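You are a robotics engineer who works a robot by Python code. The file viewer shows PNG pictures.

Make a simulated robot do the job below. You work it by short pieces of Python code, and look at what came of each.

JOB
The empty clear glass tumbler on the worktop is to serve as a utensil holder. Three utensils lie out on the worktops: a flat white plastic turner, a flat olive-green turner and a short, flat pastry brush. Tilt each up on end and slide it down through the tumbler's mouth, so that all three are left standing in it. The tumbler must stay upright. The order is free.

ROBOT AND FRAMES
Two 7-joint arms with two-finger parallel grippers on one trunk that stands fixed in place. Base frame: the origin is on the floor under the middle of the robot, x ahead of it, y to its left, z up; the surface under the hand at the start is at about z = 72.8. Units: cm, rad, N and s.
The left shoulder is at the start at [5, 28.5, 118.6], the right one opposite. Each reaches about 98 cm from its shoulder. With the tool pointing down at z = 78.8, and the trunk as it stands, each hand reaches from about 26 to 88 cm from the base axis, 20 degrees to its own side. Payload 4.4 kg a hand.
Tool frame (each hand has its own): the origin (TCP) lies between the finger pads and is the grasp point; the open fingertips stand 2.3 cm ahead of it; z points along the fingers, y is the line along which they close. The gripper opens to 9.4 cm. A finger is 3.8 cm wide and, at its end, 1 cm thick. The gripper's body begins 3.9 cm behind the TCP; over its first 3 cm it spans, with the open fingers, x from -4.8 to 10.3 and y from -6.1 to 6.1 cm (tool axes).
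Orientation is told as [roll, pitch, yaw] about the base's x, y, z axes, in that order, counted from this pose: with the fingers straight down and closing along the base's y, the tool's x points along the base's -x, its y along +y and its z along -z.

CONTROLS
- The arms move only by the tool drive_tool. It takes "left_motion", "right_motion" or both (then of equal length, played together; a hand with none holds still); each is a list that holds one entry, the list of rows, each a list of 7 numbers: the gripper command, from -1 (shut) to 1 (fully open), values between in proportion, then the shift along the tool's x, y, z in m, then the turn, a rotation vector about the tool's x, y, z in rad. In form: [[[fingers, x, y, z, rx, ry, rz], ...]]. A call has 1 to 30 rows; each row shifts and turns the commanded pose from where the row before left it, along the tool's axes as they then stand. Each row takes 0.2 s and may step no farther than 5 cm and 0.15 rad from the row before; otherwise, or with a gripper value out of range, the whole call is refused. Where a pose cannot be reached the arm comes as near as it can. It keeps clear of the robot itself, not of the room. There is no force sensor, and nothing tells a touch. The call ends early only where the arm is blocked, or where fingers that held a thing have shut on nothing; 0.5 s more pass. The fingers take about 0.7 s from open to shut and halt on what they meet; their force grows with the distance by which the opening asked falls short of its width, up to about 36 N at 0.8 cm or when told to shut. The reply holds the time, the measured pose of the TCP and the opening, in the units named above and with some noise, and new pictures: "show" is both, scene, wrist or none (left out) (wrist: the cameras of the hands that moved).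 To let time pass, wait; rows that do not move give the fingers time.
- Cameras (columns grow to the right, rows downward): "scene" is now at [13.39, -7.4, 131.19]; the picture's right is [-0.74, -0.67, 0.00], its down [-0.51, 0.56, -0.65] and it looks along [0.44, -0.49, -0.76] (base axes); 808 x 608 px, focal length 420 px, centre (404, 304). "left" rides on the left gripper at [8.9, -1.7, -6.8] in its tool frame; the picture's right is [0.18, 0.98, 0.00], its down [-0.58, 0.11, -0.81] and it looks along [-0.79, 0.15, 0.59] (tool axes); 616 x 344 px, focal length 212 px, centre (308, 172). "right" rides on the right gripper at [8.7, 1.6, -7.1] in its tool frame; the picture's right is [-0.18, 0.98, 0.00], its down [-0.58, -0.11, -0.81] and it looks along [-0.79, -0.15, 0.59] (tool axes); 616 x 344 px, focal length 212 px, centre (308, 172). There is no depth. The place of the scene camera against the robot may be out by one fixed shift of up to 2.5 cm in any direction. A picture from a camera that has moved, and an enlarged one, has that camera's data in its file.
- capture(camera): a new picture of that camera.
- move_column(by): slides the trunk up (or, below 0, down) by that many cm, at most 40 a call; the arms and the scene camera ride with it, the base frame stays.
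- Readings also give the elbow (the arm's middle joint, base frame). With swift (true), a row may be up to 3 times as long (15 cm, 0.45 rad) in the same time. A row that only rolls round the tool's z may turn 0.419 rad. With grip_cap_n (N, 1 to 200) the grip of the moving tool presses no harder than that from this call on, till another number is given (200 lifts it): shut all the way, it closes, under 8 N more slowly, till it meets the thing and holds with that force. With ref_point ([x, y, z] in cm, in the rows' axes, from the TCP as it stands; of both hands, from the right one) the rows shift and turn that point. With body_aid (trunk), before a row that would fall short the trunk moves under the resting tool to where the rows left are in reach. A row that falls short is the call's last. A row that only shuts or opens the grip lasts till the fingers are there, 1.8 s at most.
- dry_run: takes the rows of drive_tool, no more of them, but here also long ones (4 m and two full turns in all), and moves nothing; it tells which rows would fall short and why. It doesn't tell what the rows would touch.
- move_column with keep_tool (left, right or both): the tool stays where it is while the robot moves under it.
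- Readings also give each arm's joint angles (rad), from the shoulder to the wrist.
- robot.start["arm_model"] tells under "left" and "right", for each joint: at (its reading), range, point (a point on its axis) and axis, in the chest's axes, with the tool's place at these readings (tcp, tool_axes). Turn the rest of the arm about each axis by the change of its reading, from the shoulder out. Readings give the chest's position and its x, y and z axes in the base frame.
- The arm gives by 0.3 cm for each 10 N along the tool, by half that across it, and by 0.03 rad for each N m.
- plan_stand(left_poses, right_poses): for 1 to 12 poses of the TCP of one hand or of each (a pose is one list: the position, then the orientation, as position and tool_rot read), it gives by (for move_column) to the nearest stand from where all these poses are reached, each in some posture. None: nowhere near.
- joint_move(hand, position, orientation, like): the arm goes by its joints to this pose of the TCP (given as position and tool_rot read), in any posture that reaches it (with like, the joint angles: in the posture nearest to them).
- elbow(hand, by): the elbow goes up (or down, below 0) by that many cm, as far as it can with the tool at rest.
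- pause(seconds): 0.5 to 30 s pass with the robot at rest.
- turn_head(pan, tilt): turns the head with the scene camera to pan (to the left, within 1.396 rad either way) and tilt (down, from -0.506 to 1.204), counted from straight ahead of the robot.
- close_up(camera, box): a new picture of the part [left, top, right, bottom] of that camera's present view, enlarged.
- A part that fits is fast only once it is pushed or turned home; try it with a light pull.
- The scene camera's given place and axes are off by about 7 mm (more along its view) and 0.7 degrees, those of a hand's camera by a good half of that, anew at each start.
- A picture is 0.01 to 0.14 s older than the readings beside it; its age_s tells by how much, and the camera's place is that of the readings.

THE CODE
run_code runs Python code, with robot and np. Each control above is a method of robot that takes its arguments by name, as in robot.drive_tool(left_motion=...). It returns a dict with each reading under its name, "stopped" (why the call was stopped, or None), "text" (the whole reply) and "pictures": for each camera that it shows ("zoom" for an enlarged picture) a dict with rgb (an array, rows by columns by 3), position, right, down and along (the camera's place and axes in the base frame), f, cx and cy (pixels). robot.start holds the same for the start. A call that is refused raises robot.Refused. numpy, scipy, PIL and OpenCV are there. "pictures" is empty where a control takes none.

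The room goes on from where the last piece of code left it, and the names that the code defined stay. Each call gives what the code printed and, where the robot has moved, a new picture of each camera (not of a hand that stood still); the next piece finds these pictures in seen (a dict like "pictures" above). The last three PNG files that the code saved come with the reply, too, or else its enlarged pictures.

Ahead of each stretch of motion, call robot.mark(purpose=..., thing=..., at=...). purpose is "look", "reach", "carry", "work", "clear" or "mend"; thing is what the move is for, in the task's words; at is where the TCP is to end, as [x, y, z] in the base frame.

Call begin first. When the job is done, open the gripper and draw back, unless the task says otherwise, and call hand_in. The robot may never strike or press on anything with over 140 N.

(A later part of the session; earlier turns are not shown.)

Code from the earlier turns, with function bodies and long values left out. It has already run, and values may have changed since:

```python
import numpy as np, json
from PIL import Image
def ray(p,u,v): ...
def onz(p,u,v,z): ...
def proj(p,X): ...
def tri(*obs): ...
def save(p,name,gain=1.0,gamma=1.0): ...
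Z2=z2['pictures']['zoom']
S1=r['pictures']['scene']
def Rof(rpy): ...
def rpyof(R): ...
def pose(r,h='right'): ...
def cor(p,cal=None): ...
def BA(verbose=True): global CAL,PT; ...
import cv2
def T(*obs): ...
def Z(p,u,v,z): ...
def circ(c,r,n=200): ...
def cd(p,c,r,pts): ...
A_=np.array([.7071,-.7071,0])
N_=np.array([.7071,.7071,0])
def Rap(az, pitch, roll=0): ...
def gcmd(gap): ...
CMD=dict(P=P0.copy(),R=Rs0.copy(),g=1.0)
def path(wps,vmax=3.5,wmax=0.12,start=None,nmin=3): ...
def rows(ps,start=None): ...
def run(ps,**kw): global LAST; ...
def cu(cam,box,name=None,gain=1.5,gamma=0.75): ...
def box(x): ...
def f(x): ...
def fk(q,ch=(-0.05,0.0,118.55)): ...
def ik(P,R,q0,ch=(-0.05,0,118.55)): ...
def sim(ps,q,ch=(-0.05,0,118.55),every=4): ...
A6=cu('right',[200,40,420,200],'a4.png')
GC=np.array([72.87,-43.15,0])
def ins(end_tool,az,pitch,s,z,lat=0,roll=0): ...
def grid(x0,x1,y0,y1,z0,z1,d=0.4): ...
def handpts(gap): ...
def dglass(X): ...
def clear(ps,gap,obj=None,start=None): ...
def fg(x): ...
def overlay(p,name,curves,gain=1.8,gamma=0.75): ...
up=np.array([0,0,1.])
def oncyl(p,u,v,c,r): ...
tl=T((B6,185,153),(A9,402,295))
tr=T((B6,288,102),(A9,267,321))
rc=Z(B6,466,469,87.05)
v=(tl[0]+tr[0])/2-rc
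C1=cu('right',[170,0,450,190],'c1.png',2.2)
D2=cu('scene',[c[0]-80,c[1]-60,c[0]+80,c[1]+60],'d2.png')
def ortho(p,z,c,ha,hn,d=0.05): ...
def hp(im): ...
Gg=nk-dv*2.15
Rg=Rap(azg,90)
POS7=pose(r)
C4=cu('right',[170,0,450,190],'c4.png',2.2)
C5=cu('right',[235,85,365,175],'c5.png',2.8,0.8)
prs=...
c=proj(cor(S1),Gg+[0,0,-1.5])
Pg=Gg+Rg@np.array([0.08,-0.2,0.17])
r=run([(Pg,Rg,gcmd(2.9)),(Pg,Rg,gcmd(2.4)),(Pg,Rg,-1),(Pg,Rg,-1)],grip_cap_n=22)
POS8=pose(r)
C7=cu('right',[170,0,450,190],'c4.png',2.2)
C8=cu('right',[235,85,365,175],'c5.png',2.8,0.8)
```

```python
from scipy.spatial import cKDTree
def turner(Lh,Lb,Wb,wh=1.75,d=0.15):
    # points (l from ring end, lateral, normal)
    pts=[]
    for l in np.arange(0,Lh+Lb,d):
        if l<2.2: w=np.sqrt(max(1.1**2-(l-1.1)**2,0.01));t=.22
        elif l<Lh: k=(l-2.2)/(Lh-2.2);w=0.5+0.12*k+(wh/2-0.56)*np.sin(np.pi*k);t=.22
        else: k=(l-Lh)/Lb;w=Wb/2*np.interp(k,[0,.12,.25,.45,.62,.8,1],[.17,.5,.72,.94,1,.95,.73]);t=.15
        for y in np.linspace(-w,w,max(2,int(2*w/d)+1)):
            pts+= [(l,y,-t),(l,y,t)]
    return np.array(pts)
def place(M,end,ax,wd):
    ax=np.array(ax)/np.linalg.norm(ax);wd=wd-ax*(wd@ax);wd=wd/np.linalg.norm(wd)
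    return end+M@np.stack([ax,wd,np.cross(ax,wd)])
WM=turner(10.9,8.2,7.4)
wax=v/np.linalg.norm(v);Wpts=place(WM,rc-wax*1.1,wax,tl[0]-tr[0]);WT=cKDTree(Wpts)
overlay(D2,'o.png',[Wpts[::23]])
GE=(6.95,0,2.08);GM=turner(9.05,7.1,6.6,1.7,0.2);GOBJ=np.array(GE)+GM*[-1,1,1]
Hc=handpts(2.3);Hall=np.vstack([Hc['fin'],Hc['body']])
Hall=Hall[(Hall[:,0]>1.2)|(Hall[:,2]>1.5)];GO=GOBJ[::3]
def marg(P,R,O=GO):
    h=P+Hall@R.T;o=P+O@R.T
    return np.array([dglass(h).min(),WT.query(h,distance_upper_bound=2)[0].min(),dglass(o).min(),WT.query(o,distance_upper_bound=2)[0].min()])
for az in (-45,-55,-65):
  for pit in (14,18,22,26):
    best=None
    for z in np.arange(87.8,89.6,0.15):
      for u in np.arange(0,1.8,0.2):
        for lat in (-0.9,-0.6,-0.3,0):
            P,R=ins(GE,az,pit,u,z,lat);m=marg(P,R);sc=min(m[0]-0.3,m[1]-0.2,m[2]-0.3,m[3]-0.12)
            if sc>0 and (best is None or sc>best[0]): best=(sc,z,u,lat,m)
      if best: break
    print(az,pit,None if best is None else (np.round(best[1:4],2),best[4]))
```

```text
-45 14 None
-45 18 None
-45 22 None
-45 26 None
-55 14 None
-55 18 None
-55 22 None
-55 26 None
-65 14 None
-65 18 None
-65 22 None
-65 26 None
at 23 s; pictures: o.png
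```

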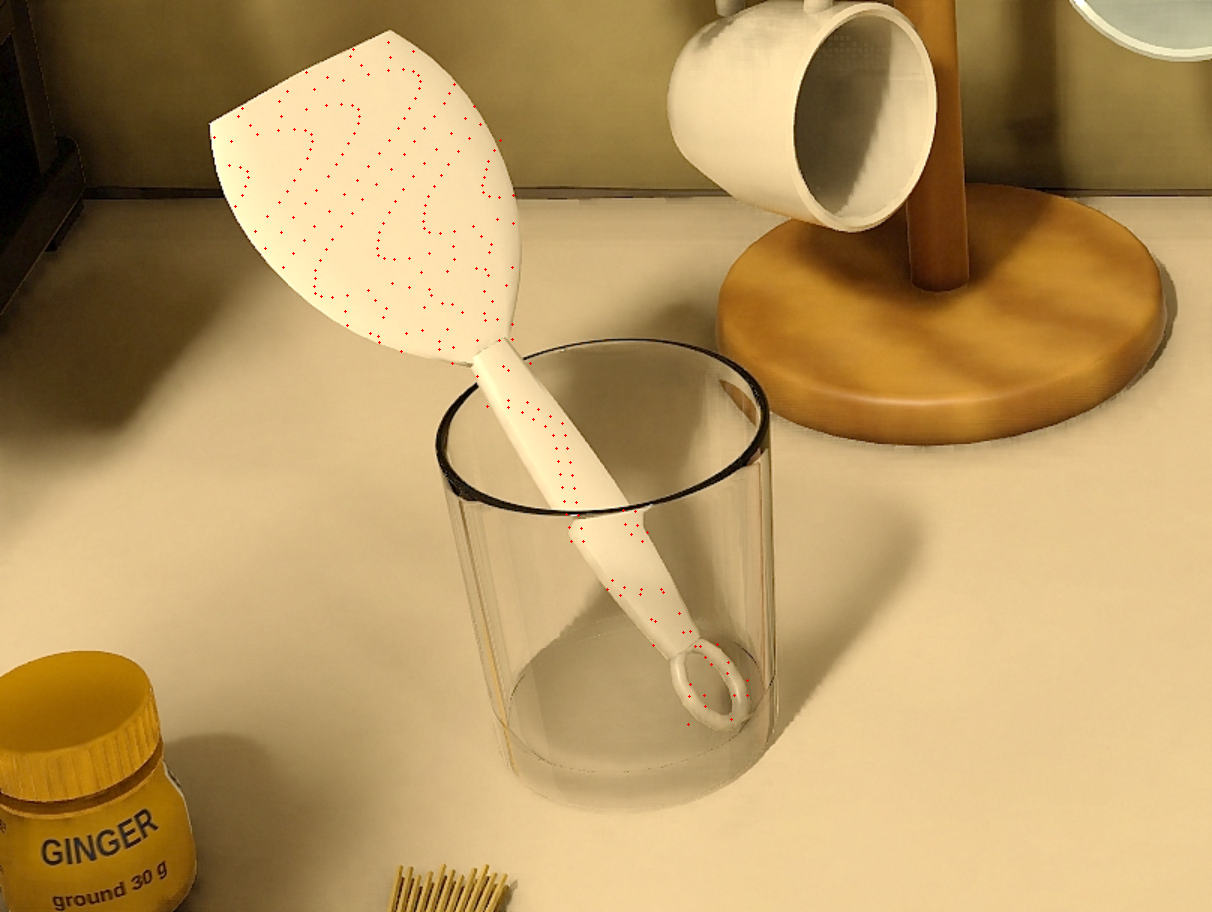

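```python
from scipy.optimize import minimize
for az in (14,-10,-30,-45,-60,-72):
  for z in (87.7,88.3,88.8,89.3):
    def sc(x):
        m=marg(*ins(GE,az,x[0]*10,x[1],z,x[2],x[3]*10));return -min(m[0]-0.3,m[1]-0.2,m[2]-0.3,m[3]-0.15)+0.01*abs(x[3])+max(0,1.1-x[0])
    bs=min((minimize(sc,x0,method='Nelder-Mead',options=dict(maxfev=160,initial_simplex=np.vstack([x0,x0+np.eye(4)*0.4]))) for x0 in [np.array([1.6,1.0,-0.3,0]),np.array([2.6,-1,-0.5,0])]),key=lambda s:s.fun)
    x=bs.x;print(az,z,'pitch,u,lat,roll',x*[10,1,1,10],marg(*ins(GE,az,x[0]*10,x[1],z,x[2],x[3]*10)))
```

```text
14 87.7 pitch,u,lat,roll [27.76 -0.9  -0.18 -1.26] [0.2  0.12 0.85 0.04]
14 88.3 pitch,u,lat,roll [19.58 -0.36  0.34  0.98] [0.35 0.39 1.48 0.07]
14 88.8 pitch,u,lat,roll [35.73 -2.35  0.07  0.54] [0.89 0.87 0.89 0.74]
14 89.3 pitch,u,lat,roll [30.04 -2.16  0.09  0.6 ] [1.09 1.53 1.09 0.94]
-10 87.7 pitch,u,lat,roll [27.99 -0.98 -0.12 -1.46] [0.19 0.06 0.87 0.01]
-10 88.3 pitch,u,lat,roll [25.48 -1.03 -0.4  -0.53] [0.42 0.25 1.46 0.08]
-10 88.8 pitch,u,lat,roll [26.22 -0.61 -0.46  0.6 ] [0.26 0.15 1.21 0.07]
-10 89.3 pitch,u,lat,roll [30.97 -2.15 -0.12 -0.48] [1.1  1.25 1.1  0.95]
-30 87.7 pitch,u,lat,roll [26.32 -0.8  -0.25 -1.07] [0.14 0.04 0.91 0.03]
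-30 88.3 pitch,u,lat,roll [24.59 -1.25 -0.38  0.42] [0.22 0.12 1.6  0.07]
-30 88.8 pitch,u,lat,roll [28.77 -2.05  0.08  0.42] [0.72 0.62 1.17 0.6 ]
-30 89.3 pitch,u,lat,roll [27.04 -0.98 -0.45  1.38] [0.52 0.44 1.62 0.09]
-45 87.7 pitch,u,lat,roll [26.79 -0.85 -0.21 -1.44] [0.16 0.03 0.93 0.03]
-45 88.3 pitch,u,lat,roll [24.68 -0.98 -0.43  0.58] [0.29 0.09 1.46 0.04]
-45 88.8 pitch,u,lat,roll [24.02 -1.   -0.42  2.48] [0.47 0.39 1.69 0.09]
-45 89.3 pitch,u,lat,roll [24.05 -2.07  0.24  1.3 ] [0.91 0.81 1.14 0.85]
-60 87.7 pitch,u,lat,roll [27.44 -0.91 -0.19 -1.54] [0.18 0.05 0.89 0.02]
-60 88.3 pitch,u,lat,roll [21.81 -0.21 -0.1   3.51] [0.22 0.11 1.17 0.06]
-60 88.8 pitch,u,lat,roll [25.9  -1.03 -0.55 -0.61] [0.56 0.23 1.62 0.1 ]
-60 89.3 pitch,u,lat,roll [22.7  -1.86 -0.98 -4.89] [0.87 0.9  0.87 0.72]
-72 87.7 pitch,u,lat,roll [27.21 -0.84 -0.34 -0.75] [0.16 0.06 0.81 0.02]
-72 88.3 pitch,u,lat,roll [24.91 -0.88 -0.46 -0.14] [0.38 0.14 1.39 0.07]
-72 88.8 pitch,u,lat,roll [28.71 -1.43 -0.11  1.57] [0.74 0.18 1.67 0.11]
-72 89.3 pitch,u,lat,roll [26.33 -2.23 -0.07  1.75] [0.76 0.66 1.01 0.61]
at 23 s; pictures: none, as the robot has not moved
```

```python
for az in (-45,-55,-65):
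  for pit,u,z,lat in [(14,1.3,89.0,-0.3),(16,1.1,88.9,-0.3),(18,0.9,88.7,-0.3),(20,0.6,88.5,-0.3),(16,1.4,89.5,-0.4)]:
    P,R=ins(GE,az,pit,u,z,lat);o=P+GOBJ@R.T
    tdir=np.array([np.sin(np.radians(14.5)),-np.cos(np.radians(14.5)),0]);sdir=np.array([-tdir[1],tdir[0],0])
    wn=np.cross(wax,tdir);near=np.abs((o-rc)@wn)<0.3
    print(az,pit,u,z,marg(P,R),'t min at crossing',((o[near]-rc)@tdir).min().round(2) if near.any() else None,'cam z',(P+Hc['cam']@R.T)[:,2].min().round(2))
for az in (-45,-55,-65):
    pre=ins(GE,az,16,1.9,95.8,-0.3);fin=ins(GE,az,17,1.0,88.8,-0.3)
    wp=[(CMD['P']+[-0.5,0.7,4],Rg,-1),(np.array([24,-46,88.]),Rap(-46,84),-1),(np.array([40,-39,100.]),Rap(-48,60),-1),(np.array([64,-39.5,104.]),Rap(az+2,28),-1),pre+(-1,)]
    ps=path(wp,vmax=4.2,wmax=0.13)
    print(az,len(ps));q=sim(ps+[fin+(-1,)],LAST['right_joint angles'],every=6)
    print(robot.dry_run(right_motion=[rows(ps+[fin+(-1,)])])['text'])
```

```text
-45 14 1.3 89.0 [0.04 0.07 0.85 0.12] t min at crossing 0.86 cam z 86.41
-45 16 1.1 88.9 [0.03 0.07 0.82 0.06] t min at crossing 0.74 cam z 86.68
-45 18 0.9 88.7 [-0.02  0.05  0.75  0.06] t min at crossing 0.68 cam z 86.86
-45 20 0.6 88.5 [0.01 0.04 0.76 0.03] t min at crossing 0.52 cam z 87.03
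-45 16 1.4 89.5 [0.14 0.43 0.68 0.07] t min at crossing 0.9 cam z 87.28
-55 14 1.3 89.0 [0.04 0.39 0.85 0.15] t min at crossing 0.95 cam z 86.41
-55 16 1.1 88.9 [0.03 0.31 0.82 0.08] t min at crossing 0.81 cam z 86.68
-55 18 0.9 88.7 [-0.02  0.17  0.75  0.06] t min at crossing 0.66 cam z 86.86
-55 20 0.6 88.5 [0.01 0.09 0.76 0.07] t min at crossing 0.4 cam z 87.03
-55 16 1.4 89.5 [0.14 0.8  0.68 0.16] t min at crossing 0.95 cam z 87.28
-65 14 1.3 89.0 [0.04 0.68 0.85 0.22] t min at crossing 0.93 cam z 86.41
-65 16 1.1 88.9 [0.03 0.62 0.82 0.06] t min at crossing 0.74 cam z 86.68
-65 18 0.9 88.7 [-0.02  0.48  0.75  0.05] t min at crossing 0.55 cam z 86.86
-65 20 0.6 88.5 [0.01 0.31 0.76 0.03] t min at crossing 0.31 cam z 87.03
-65 16 1.4 89.5 [0.14 1.11 0.68 0.18] t min at crossing 0.94 cam z 87.28
-45 20
0 [ 19.86 -55.57  75.63] [ 0.37  1.78 -1.45  2.2  -2.21  0.62 -1.59] elb [  2.72 -69.98 125.04] 0.0
6 [ 28.09 -42.82  92.65] [ 0.65  1.68 -1.11  2.51 -2.07  1.28 -1.36] elb [  4.02 -70.45 121.27] 2.94
12 [ 49.83 -39.08 102.42] [ 1.03  1.12 -1.09  2.29 -2.51  1.89 -1.41] elb [ 22.34 -65.62 109.21] 0.0
18 [ 72.54 -43.65 103.3 ] [ 1.58  0.87 -1.83  1.68 -2.86  1.51 -1.33] elb [ 33.39 -59.47 118.28] 0.0
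20 [ 73.4  -44.1   96.05] [ 1.59  0.79 -2.04  1.59 -2.86  1.44 -1.13] elb [ 35.68 -57.2  118.38] 0.0
right hand would fall short: row 5, 6, 7, 8, 9, 10, 11, 12 (row 5: joint 4 at its end (1 is at the shoulder); short by 0.8 cm and 0.0 rad; another posture of the arm reaches the last pose; with body_aid the robot looks for a place from which the rows are in reach)
-55 20
0 [ 19.86 -55.57  75.63] [ 0.37  1.78 -1.45  2.2  -2.21  0.62 -1.59] elb [  2.72 -69.98 125.03] 0.0
6 [ 28.05 -42.85  92.61] [ 0.65  1.68 -1.11  2.51 -2.07  1.28 -1.36] elb [  3.95 -70.44 121.37] 2.94
12 [ 49.73 -39.08 102.4 ] [ 1.04  1.1  -1.1   2.28 -2.5   1.95 -1.37] elb [ 23.12 -65.18 108.93] 0.0
18 [ 72.3  -43.77 103.3 ] [ 1.5   0.83 -1.71  1.62 -2.86  1.69 -1.33] elb [ 34.74 -58.06 116.04] 0.0
20 [ 73.22 -44.18  96.05] [ 1.47  0.77 -1.86  1.53 -2.86  1.62 -1.18] elb [ 36.28 -56.31 114.96] 0.0
right hand would fall short: row 5, 6, 7, 8, 9, 10, 11, 12 (row 5: joint 4 at its end (1 is at the shoulder); short by 0.7 cm and 0.0 rad; another posture of the arm reaches the last pose; with body_aid the robot looks for a place from which the rows are in reach)
-65 20
0 [ 19.86 -55.57  75.62] [ 0.37  1.78 -1.45  2.2  -2.21  0.62 -1.59] elb [  2.72 -69.98 125.03] 0.0
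6 [ 28.   -42.88  92.56] [ 0.64  1.68 -1.11  2.51 -2.07  1.27 -1.36] elb [  3.9  -70.43 121.44] 2.93
12 [ 49.61 -39.08 102.37] [ 1.04  1.08 -1.1   2.27 -2.49  2.01 -1.32] elb [ 23.77 -64.78 108.68] 0.0
18 [ 72.02 -43.85 103.3 ] [ 1.44  0.77 -1.63  1.55 -2.86  1.85 -1.32] elb [ 36.09 -56.43 114.34] 0.0
20 [ 73.04 -44.22  96.05] [ 1.39  0.72 -1.73  1.45 -2.86  1.77 -1.19] elb [ 37.16 -54.83 112.46] 0.0
right hand would fall short: row 5, 6, 7, 8, 9, 10, 11, 12 (row 5: joint 4 at its end (1 is at the shoulder); short by 0.7 cm and 0.0 rad; another posture of the arm reaches the last pose; with body_aid the robot looks for a place from which the rows are in reach)
at 23 s; pictures: scene
```

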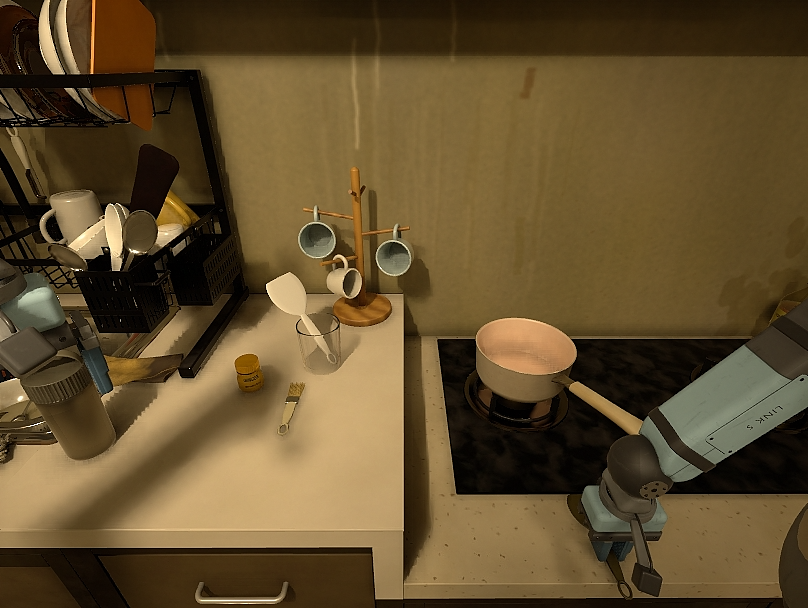

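```python
AZG=-57
pre=ins(GE,AZG,15,1.7,95.6,-0.15);fin=ins(GE,AZG,15,1.15,89.15,-0.15)
wp=[(CMD['P']+[0.1,1.0,4],Rg,-1),(np.array([29.5,-50.0,88.5]),Rap(-42,85),-1),(np.array([47,-44,99.5]),Rap(-44,58),-1),(np.array([65.5,-41,103.5]),Rap(-54,26),-1),pre+(-1,)]
ps=path(wp,vmax=4.0,wmax=0.13)
def dseg(X,a,b):
    a=np.array(a);b=np.array(b);t=np.clip((X-a)@(b-a)/((b-a)@(b-a)),0,1);return np.linalg.norm(X-a-t[:,None]*(b-a),axis=1).min()
HA=np.vstack(list(handpts(1.7).values())+[GOBJ])
print('pan handle',min(dseg(p+HA@r_.T,(19.8,-63.5,88.4),(38.3,-70.3,86)) for p,r_,g in ps)-1.4,'white',min(WT.query(p+HA[::5]@r_.T)[0].min() for p,r_,g in ps))
print('over upper top',min([X[((X-[38.1,-30.6,0])@N_>-2)&((X-[38.1,-30.6,0])@A_>-2)][:,2].min(initial=200) for X in [p+HA@r_.T for p,r_,g in ps]]))
clear(ps,1.7,GOBJ);print(marg(*fin))
d=robot.dry_run(right_motion=[rows(ps+[fin+(-1,)])]);print(d['text'])
q=sim(ps,LAST['right_joint angles'],every=3)
```

```text
pan handle 1.2173366279428923 white 2.5961551778910827
over upper top 93.19722091114079
  fin glass 6.26 at row 18 (end 6.26); lowest 72.19 (end 100.42)
  body glass 7.19 at row 18 (end 7.19); lowest 78.39 (end 101.35)
  cam glass 2.85 at row 18 (end 2.85); lowest 80.36 (end 93.20)
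  obj glass 1.90 at row 16 (end 2.33); lowest 72.19 (end 95.54)
[0.22 0.41 0.94 0.07]
every row is in reach
0 [ 20.18 -55.4   75.56] [ 0.37  1.77 -1.44  2.2  -2.21  0.63 -1.59] elb [  2.82 -70.03 124.75] 0.0
3 [ 24.47 -52.08  84.41] [ 0.45  1.87 -1.27  2.36 -2.04  0.82 -1.65] elb [  0.98 -69.22 128.26] 0.0
6 [ 33.51 -48.34  91.78] [ 0.58  1.73 -1.01  2.39 -1.98  1.18 -1.59] elb [  3.2  -70.25 123.19] 0.0
9 [ 43.25 -44.96  97.97] [ 0.74  1.42 -0.88  2.34 -2.19  1.59 -1.5 ] elb [ 11.25 -69.77 113.57] 0.0
12 [ 54.08 -42.42 101.68] [ 0.93  1.1  -0.97  2.16 -2.58  1.83 -1.54] elb [ 21.96 -65.24 107.19] 0.0
15 [ 65.64 -41.   103.5 ] [ 1.28  0.9  -1.39  1.84 -2.86  1.84 -1.44] elb [ 31.6  -60.09 110.84] 0.0
18 [ 73.56 -44.48 102.85] [ 1.53  0.79 -1.79  1.56 -2.86  1.69 -1.28] elb [ 35.86 -56.96 116.91] 0.0
at 23 s; pictures: scene
```

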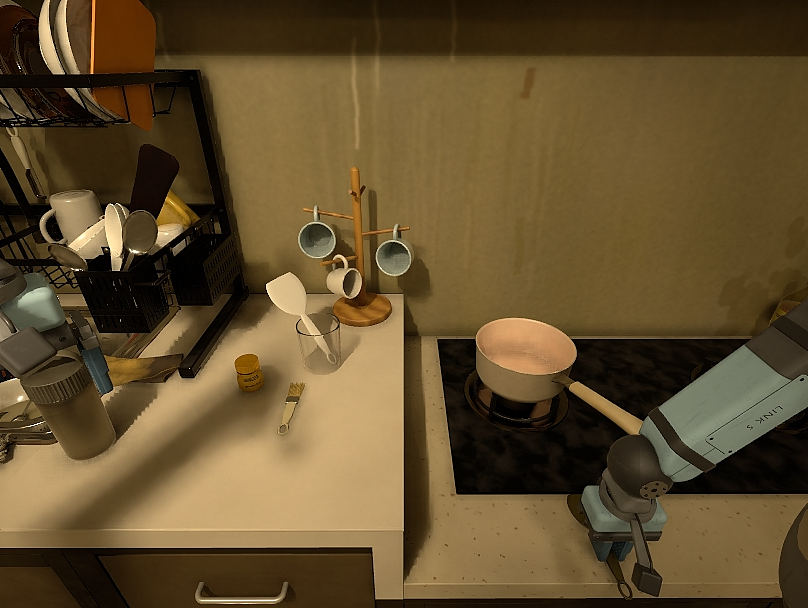

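```python
wp=[(CMD['P']+[0.1,1.6,4],Rg,-1),(np.array([29.5,-47.3,87.5]),Rap(-43,86),-1),(np.array([47,-43,99.5]),Rap(-44,58),-1),(np.array([65.5,-41,103.7]),Rap(-54,26),-1),pre+(-1,)]
ps=path(wp,vmax=3.8,wmax=0.13)
dh=min(dseg(p+HA@r_.T,(19.8,-63.5,88.4),(38.3,-70.3,86)) for p,r_,g in ps)-1.4
ov=min([X[((X-[38.1,-30.6,0])@N_>-2)&((X-[38.1,-30.6,0])@A_>-2)][:,2].min(initial=200) for X in [p+HA@r_.T for p,r_,g in ps]])
d=robot.dry_run(right_motion=[rows(ps+[fin+(-1,)])]);print(dh,ov,d['text'])
if 'every row' in d['text'] and dh>2.5 and ov>89:
    robot.mark(purpose='carry',thing='olive-green turner',at=fin[0].tolist())
    r=run(ps);POS9=pose(r)
    C9=cu('right',[170,0,450,190],'c4.png',2.2)
    L3=cu('left',[0,0,260,146],'l2.png')
    c=proj(cor(S1),GC+[0,0,97]);D4=cu('scene',[c[0]-100,c[1]-75,c[0]+100,c[1]+75],'d2.png')
```

```text
1.418515591925122 93.19722091114079 every row is in reach
at 23 s; pictures: scene
```

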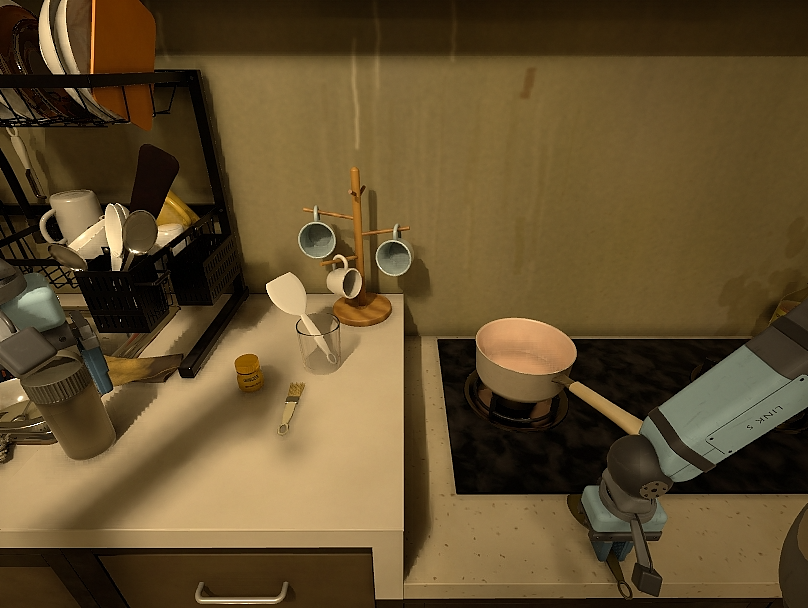

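```python
HB=HA[~((HA[:,2]<-9.51)&(np.hypot(HA[:,0],HA[:,1])>4.1)&(HA[:,0]<5))]
dd=np.array([dseg(p+HB@r_.T,(19.8,-63.5,88.4),(38.3,-70.3,86))-1.4 for p,r_,g in ps]);print(dd)
if dd.min()>2.3:
    robot.mark(purpose='carry',thing='olive-green turner',at=fin[0].tolist())
    r=run(ps);POS9=pose(r)
    C9=cu('right',[170,0,450,190],'c4.png',2.2)
    L3=cu('left',[0,0,260,146],'l2.png')
    c=proj(cor(S1),GC+[0,0,97]);D4=cu('scene',[c[0]-100,c[1]-75,c[0]+100,c[1]+75],'d2.png')
```

```text
[ 2.96  2.47  4.54  6.87  9.64 11.33 13.22 15.61 18.4  21.36 24.21 26.95
 29.78 32.4  34.89 37.37 39.22 40.23 40.68 40.92]
20 rows; stopped stopped in row 7 (right hand): the held thing left the tool; the commanded pose is now the measured one t 24.6 pos [ 30.6  -46.87  88.46] err [-42.96  -2.39 -14.39] rot err deg [ -9.37  69.43 -11.22] gap 0.02
 q [0.565, 1.712, -1.119, 2.409, -2.018, 1.122, -1.534] elbow [3.61, -70.06, 122.86] chest [-0.02, 0.05, 118.76]
time_s: 24.6
left_position: [58.78, -4.67, 110.91]
left_tool_rot: [-0.001, 0.0, 0.003]
left_finger_gap: 9.41
left_joint angles: [1.503, 0.127, -1.276, 1.459, -1.674, 1.848, -1.833]
left_elbow: [46.89, 32.03, 116.08]
right_position: [30.6, -46.87, 88.46]
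right_tool_rot: [-0.001, -0.091, -0.755]
right_finger_gap: 0.02
right_joint angles: [0.565, 1.712, -1.119, 2.409, -2.018, 1.122, -1.534]
right_elbow: [3.61, -70.06, 122.86]
right joints allow a turn about the tool's z of: [4.538, -1.396]
trunk travel left (down, up): [-26.6, 29.8]
chest position: [-0.02, 0.05, 118.76]
chest axes: [[1.0, -0.0001, -0.0001], [0.0001, 1.0, 0.0], [0.0001, 0.0, 1.0]]
head pan, tilt: [-0.78, 0.52]
stopped in row 7 (right hand): the held thing left the tool; the commanded pose is now the measured one
at 25 s; pictures: scene, right, c4.png, l2.png, d2.png
```

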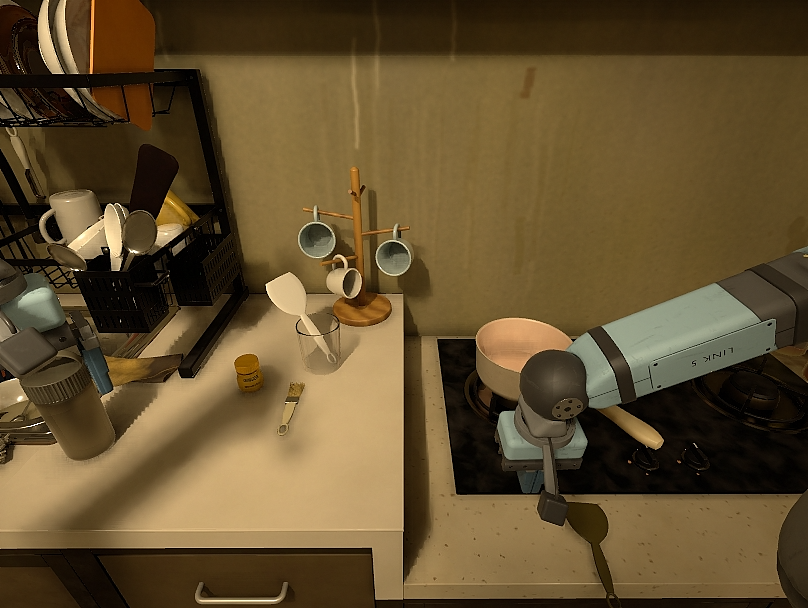

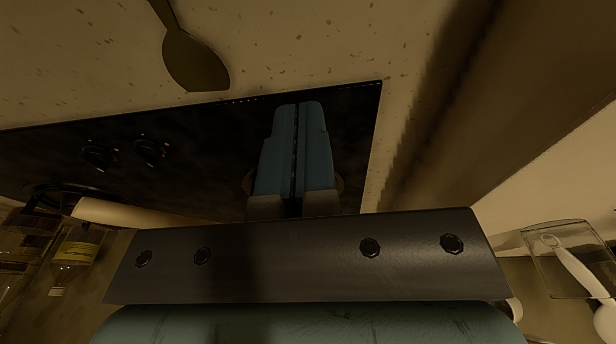

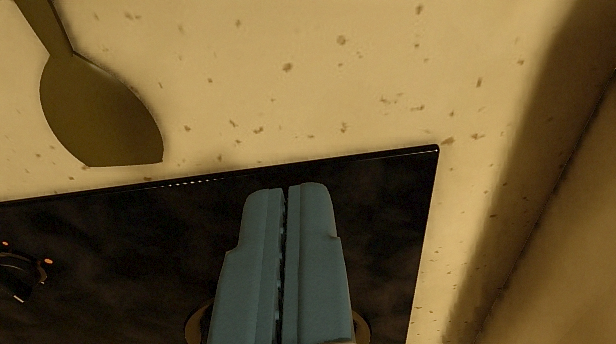

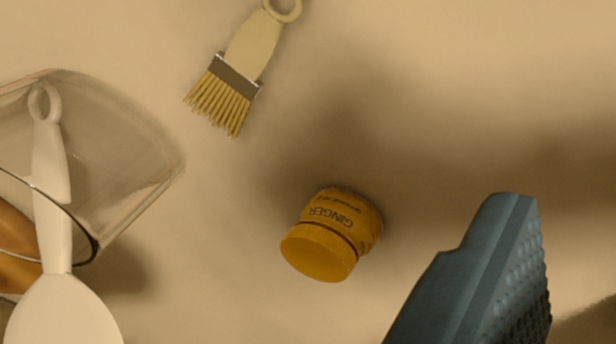

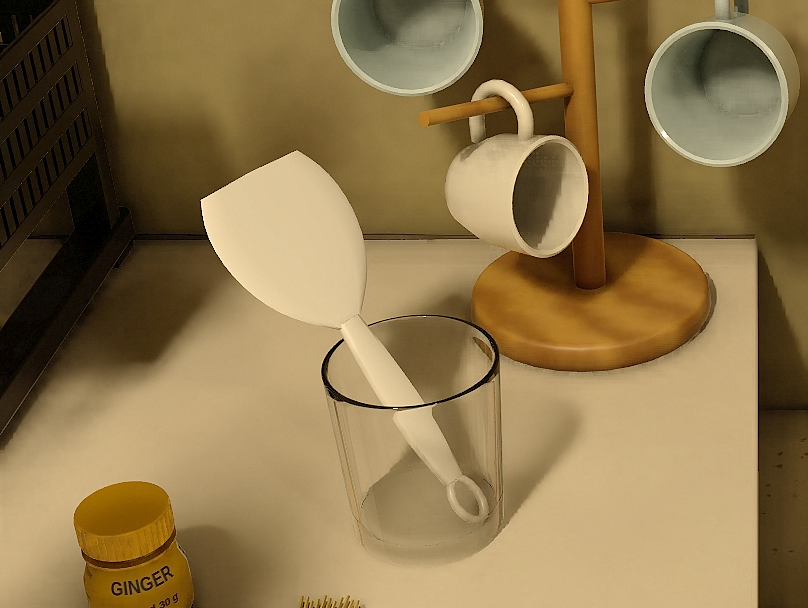

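```python
P,R=pose(r);CMD.update(P=P,R=R,g=-1.0)
D5=cu('scene',[520,480,690,608],'d5.png',2.5)
C10=cu('right',[120,0,300,110],'c10.png',2.5)
im=np.hstack([ortho(p,72.15,(21.5,-56),11,6,0.03) for p in (Z2,D5,C10)])
Image.fromarray(np.clip(im*2.5,0,255).astype(np.uint8)).save('o.png')
```

```text
at 25 s; pictures: d5.png, c10.png, o.png
```

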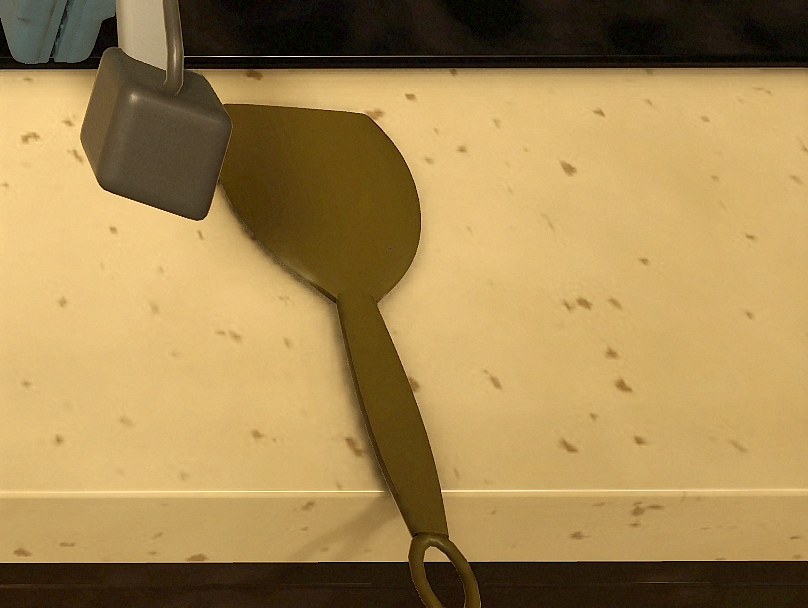

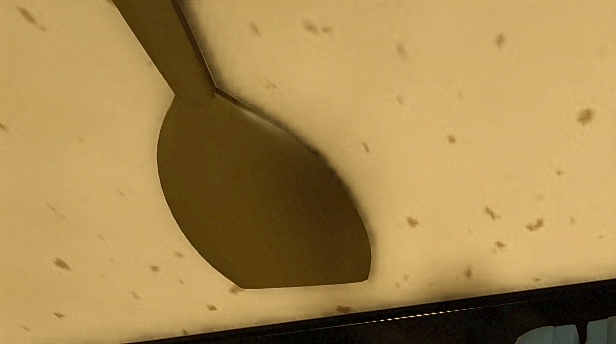

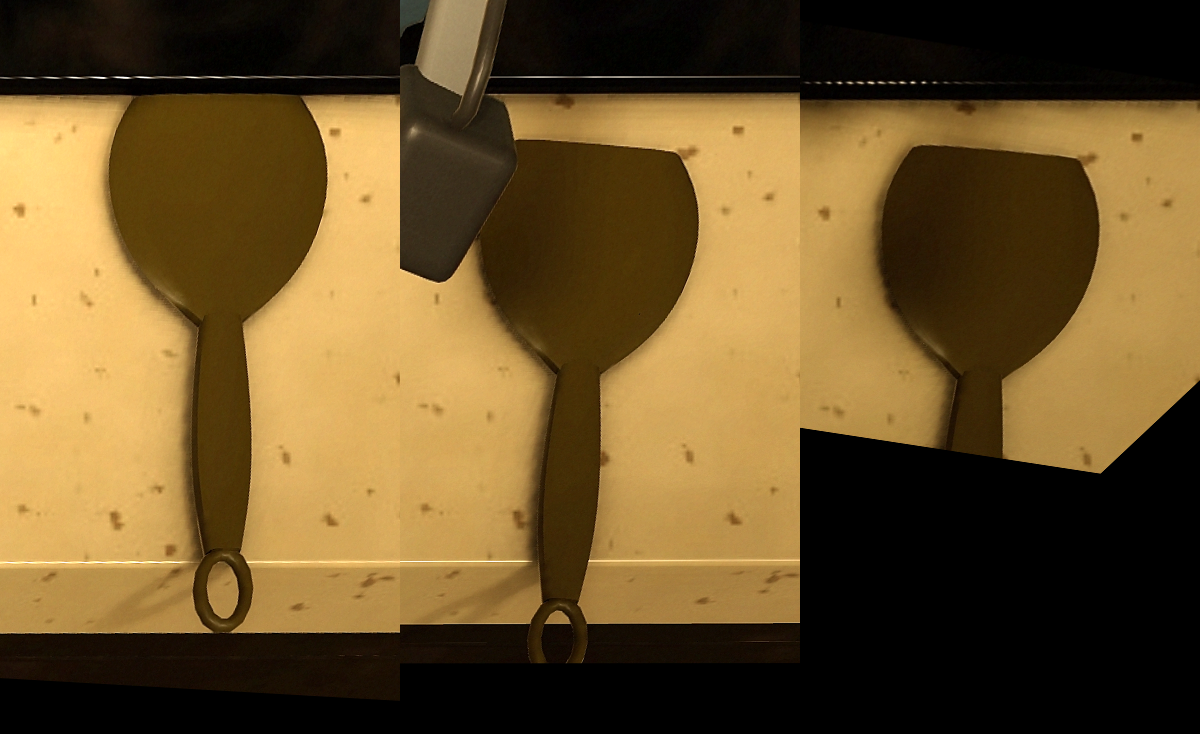

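```python
for z in (71.7,71.8,71.9,72.0):
    print(z,round(np.linalg.norm(Z(C7,542,92,z)-Z(C7,56,167,z)),2),round(np.linalg.norm(Z(C7,408,98,z)-Z(C7,83,218,z)),2))
def big(p,box,k,gain,gamma=0.8):
    a=p['rgb'][box[1]:box[3],box[0]:box[2]];a=(np.clip(a/255*gain,0,1)**gamma*255).astype(np.uint8);return cv2.resize(a,None,fx=k,fy=k,interpolation=cv2.INTER_CUBIC)
E1=cu('scene',[240,270,375,371]);E2=cu('scene',[535,505,670,606]);E3=cu('right',[125,0,228,58])
Image.fromarray(np.hstack([big(E1,(300,200,500,400),3,1.8),big(E2,(280,150,480,350),3,4)])).save('o.png')
Image.fromarray(big(E3,(100,0,500,260),3,3.5)).save('o2.png')
Image.fromarray(np.hstack([big(A6,(170,20,400,320),2.6,1.8),big(C7,(190,50,390,350),2.6,3.5)])).save('o3.png')
```

```text
71.7 11.72 9.4
71.8 11.58 9.29
71.9 11.45 9.18
72.0 11.32 9.08
Traceback (most recent call last):
  File "code41", line 9, in <module>
    Image.fromarray(np.hstack([big(A6,(170,20,400,320),2.6,1.8),big(C7,(190,50,390,350),2.6,3.5)])).save('o3.png')
                    ~~~~~~~~~^^^^^^^^^^^^^^^^^^^^^^^^^^^^^^^^^^^^^^^^^^^^^^^^^^^^^^^^^^^^^^^^^^^^^
ValueError: all the input array dimensions except for the concatenation axis must match exactly, but along dimension 0, the array at index 0 has size 780 and the array at index 1 has size 764
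at 25 s; pictures: o.png, o2.png
```

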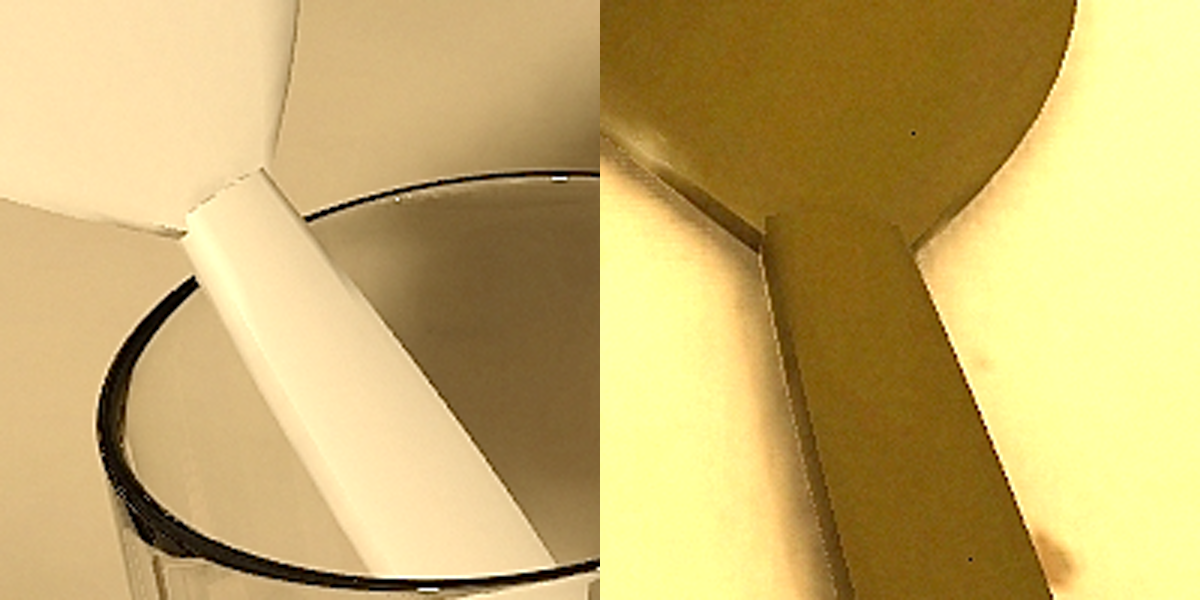

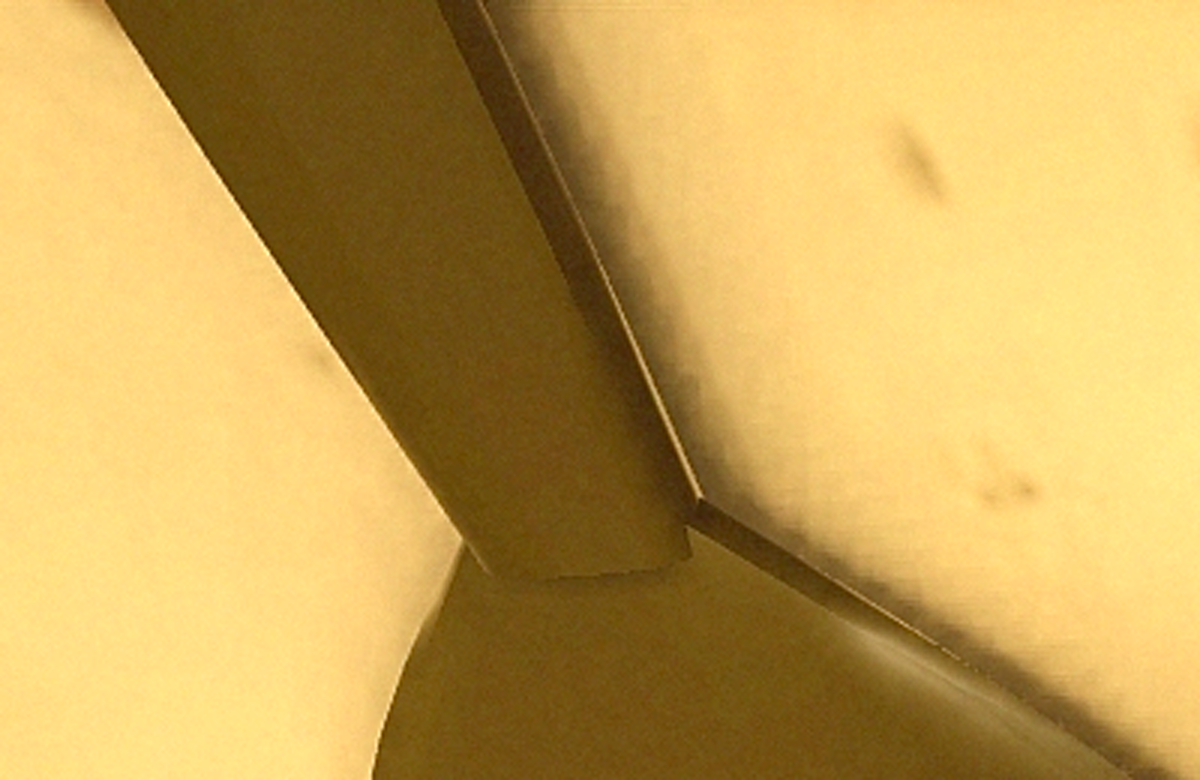

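```python
def oxy(col,row): return np.array([21.5,-56,0])-(-11+0.03*row)*A_-(-6+0.03*col)*N_
dv=oxy(178,373)-oxy(160,600);dv/=np.linalg.norm(dv);azg=np.degrees(np.arctan2(dv[1],dv[0]))
nk=oxy(180,379);Gg=nk-dv*2.2;Gg[2]=74.15;Rg=Rap(azg,90);print(Gg,azg)
robot.mark(purpose='mend',thing='olive-green turner',at=Gg.tolist())
ps=path([(Gg+[1.0,0.8,5],Rg,gcmd(4.2)),(Gg+[0,0,1.8],Rg,gcmd(3.8)),(Gg,Rg,gcmd(3.4))],vmax=2.4)
r=run(ps);POS10=pose(r)
C11=cu('right',[170,0,450,190],'c4.png',2.2);C12=cu('right',[235,85,365,175],'c5.png',2.8,0.8)
```

```text
[ 20.23 -53.64  74.15] -49.53379114598456
10 rows; stopped None t 27.1 pos [ 20.29 -53.57  74.32] err [0.06 0.07 0.17] rot err deg [-0.06 -0.06 -0.09] gap 3.56
 q [0.363, 1.723, -1.45, 2.203, -2.285, 0.661, -1.426] elbow [3.85, -70.53, 122.81] chest [-0.06, 0.1, 118.77]
at 27 s; pictures: scene, right, c4.png, c5.png
```

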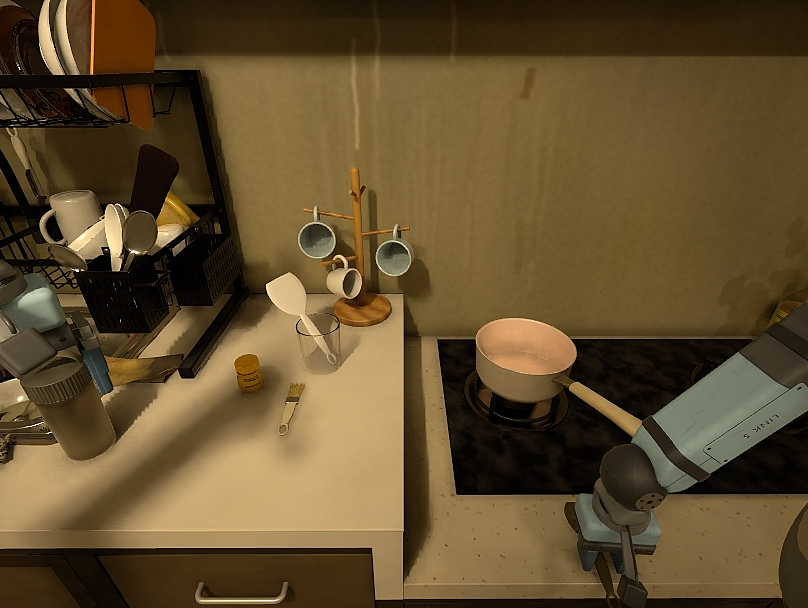

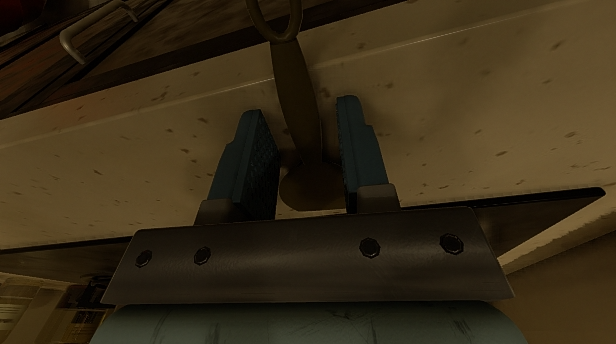

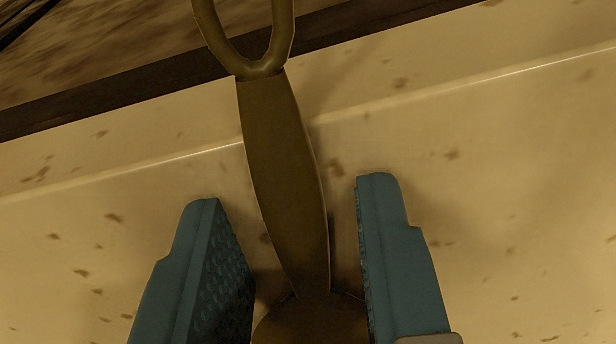

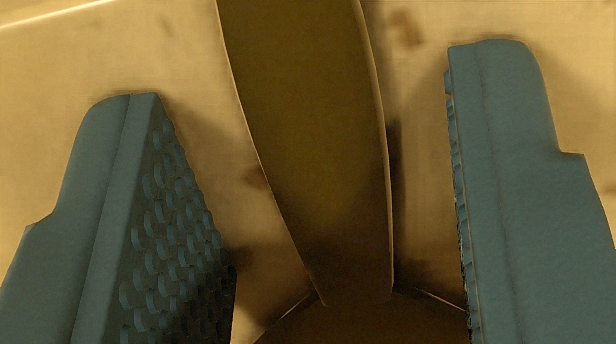

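```python
Pg=Gg+Rg@np.array([0.0,0.05,0.45])
r=run([(Pg,Rg,gcmd(3.0)),(Pg,Rg,gcmd(2.6)),(Pg,Rg,gcmd(2.2)),(Pg,Rg,-1),(Pg,Rg,-1)],grip_cap_n=22);POS11=pose(r)
C13=cu('right',[170,0,450,190],'c4.png',2.2);C14=cu('right',[235,85,365,175])
Image.fromarray(np.hstack([big(C8,(130,0,500,344),1.8,3),big(C14,(130,0,500,344),1.8,3)])).save('o.png')
```

```text
5 rows; stopped None t 28.6 pos [ 20.34 -53.52  74.32] err [0.07 0.09 0.62] rot err deg [-0.06 -0.06 -0.09] gap 1.65
 q [0.363, 1.721, -1.449, 2.201, -2.283, 0.661, -1.428] elbow [3.85, -70.53, 122.81] chest [0.04, 0.21, 118.58]
at 29 s; pictures: scene, right, c4.png, o.png
```

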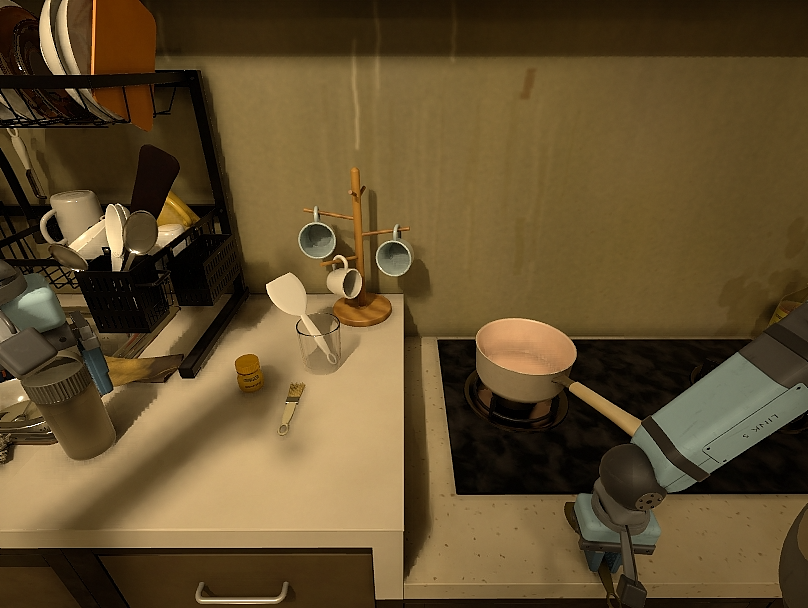

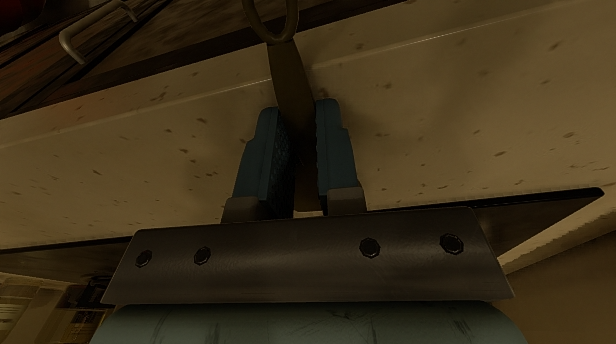

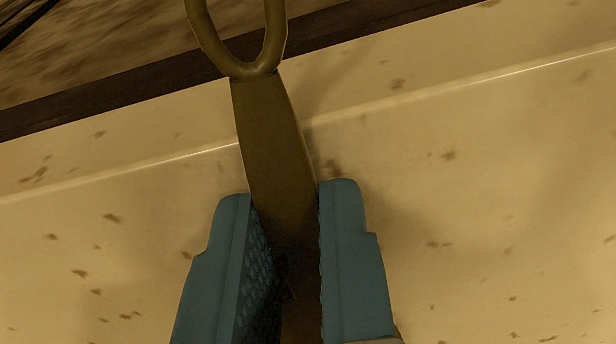

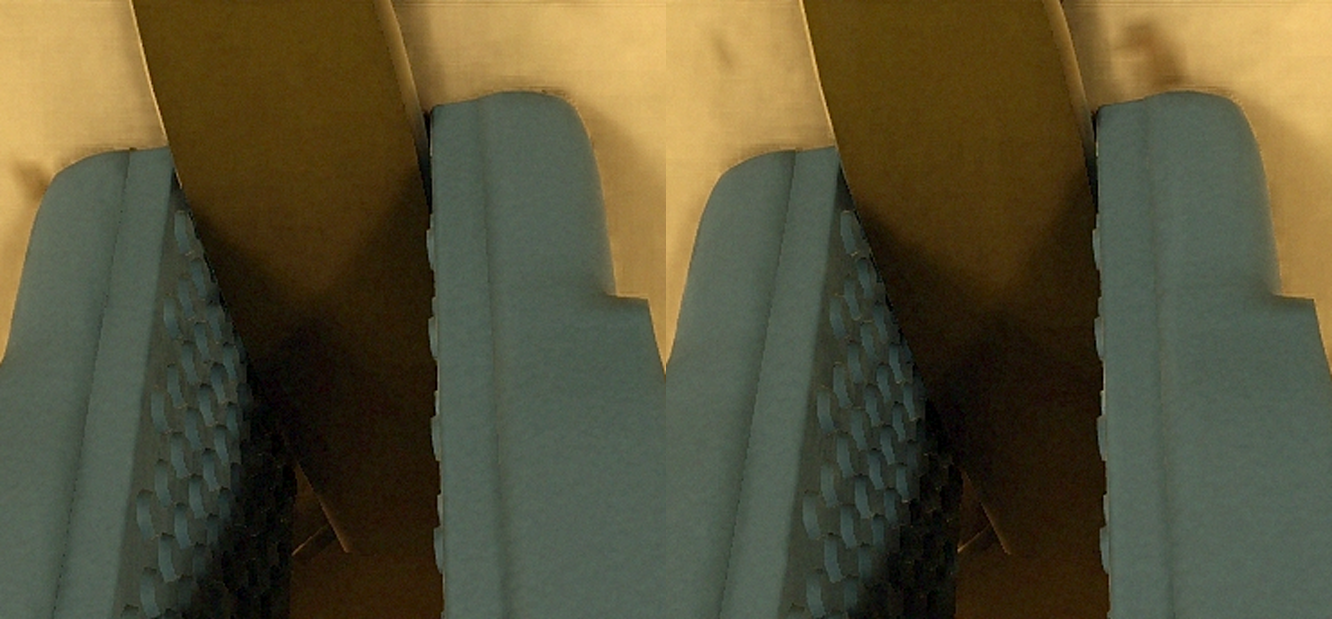

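```python
P=CMD['P'].copy()
robot.mark(purpose='mend',thing='olive-green turner',at=(P+up*1.8).tolist())
r=run([(P+up*k,Rg,-1) for k in (0.4,0.75,1.1,1.5,1.8)]);POS12=pose(r)
C15=cu('right',[170,0,450,190],'c4.png',2.2);C16=cu('right',[235,85,365,175])
Image.fromarray(np.hstack([big(C14,(130,0,500,344),1.8,3),big(C16,(130,0,500,344),1.8,3)])).save('o.png')
```

```text
5 rows; stopped None t 30.1 pos [ 20.3  -53.51  75.56] err [0.03 0.1  0.06] rot err deg [-0.   -0.06 -0.09] gap 1.64
 q [0.365, 1.751, -1.436, 2.227, -2.264, 0.668, -1.44] elbow [3.36, -70.31, 123.88] chest [-0.01, -0.01, 118.71]
at 30 s; pictures: scene, right, c4.png, o.png
```

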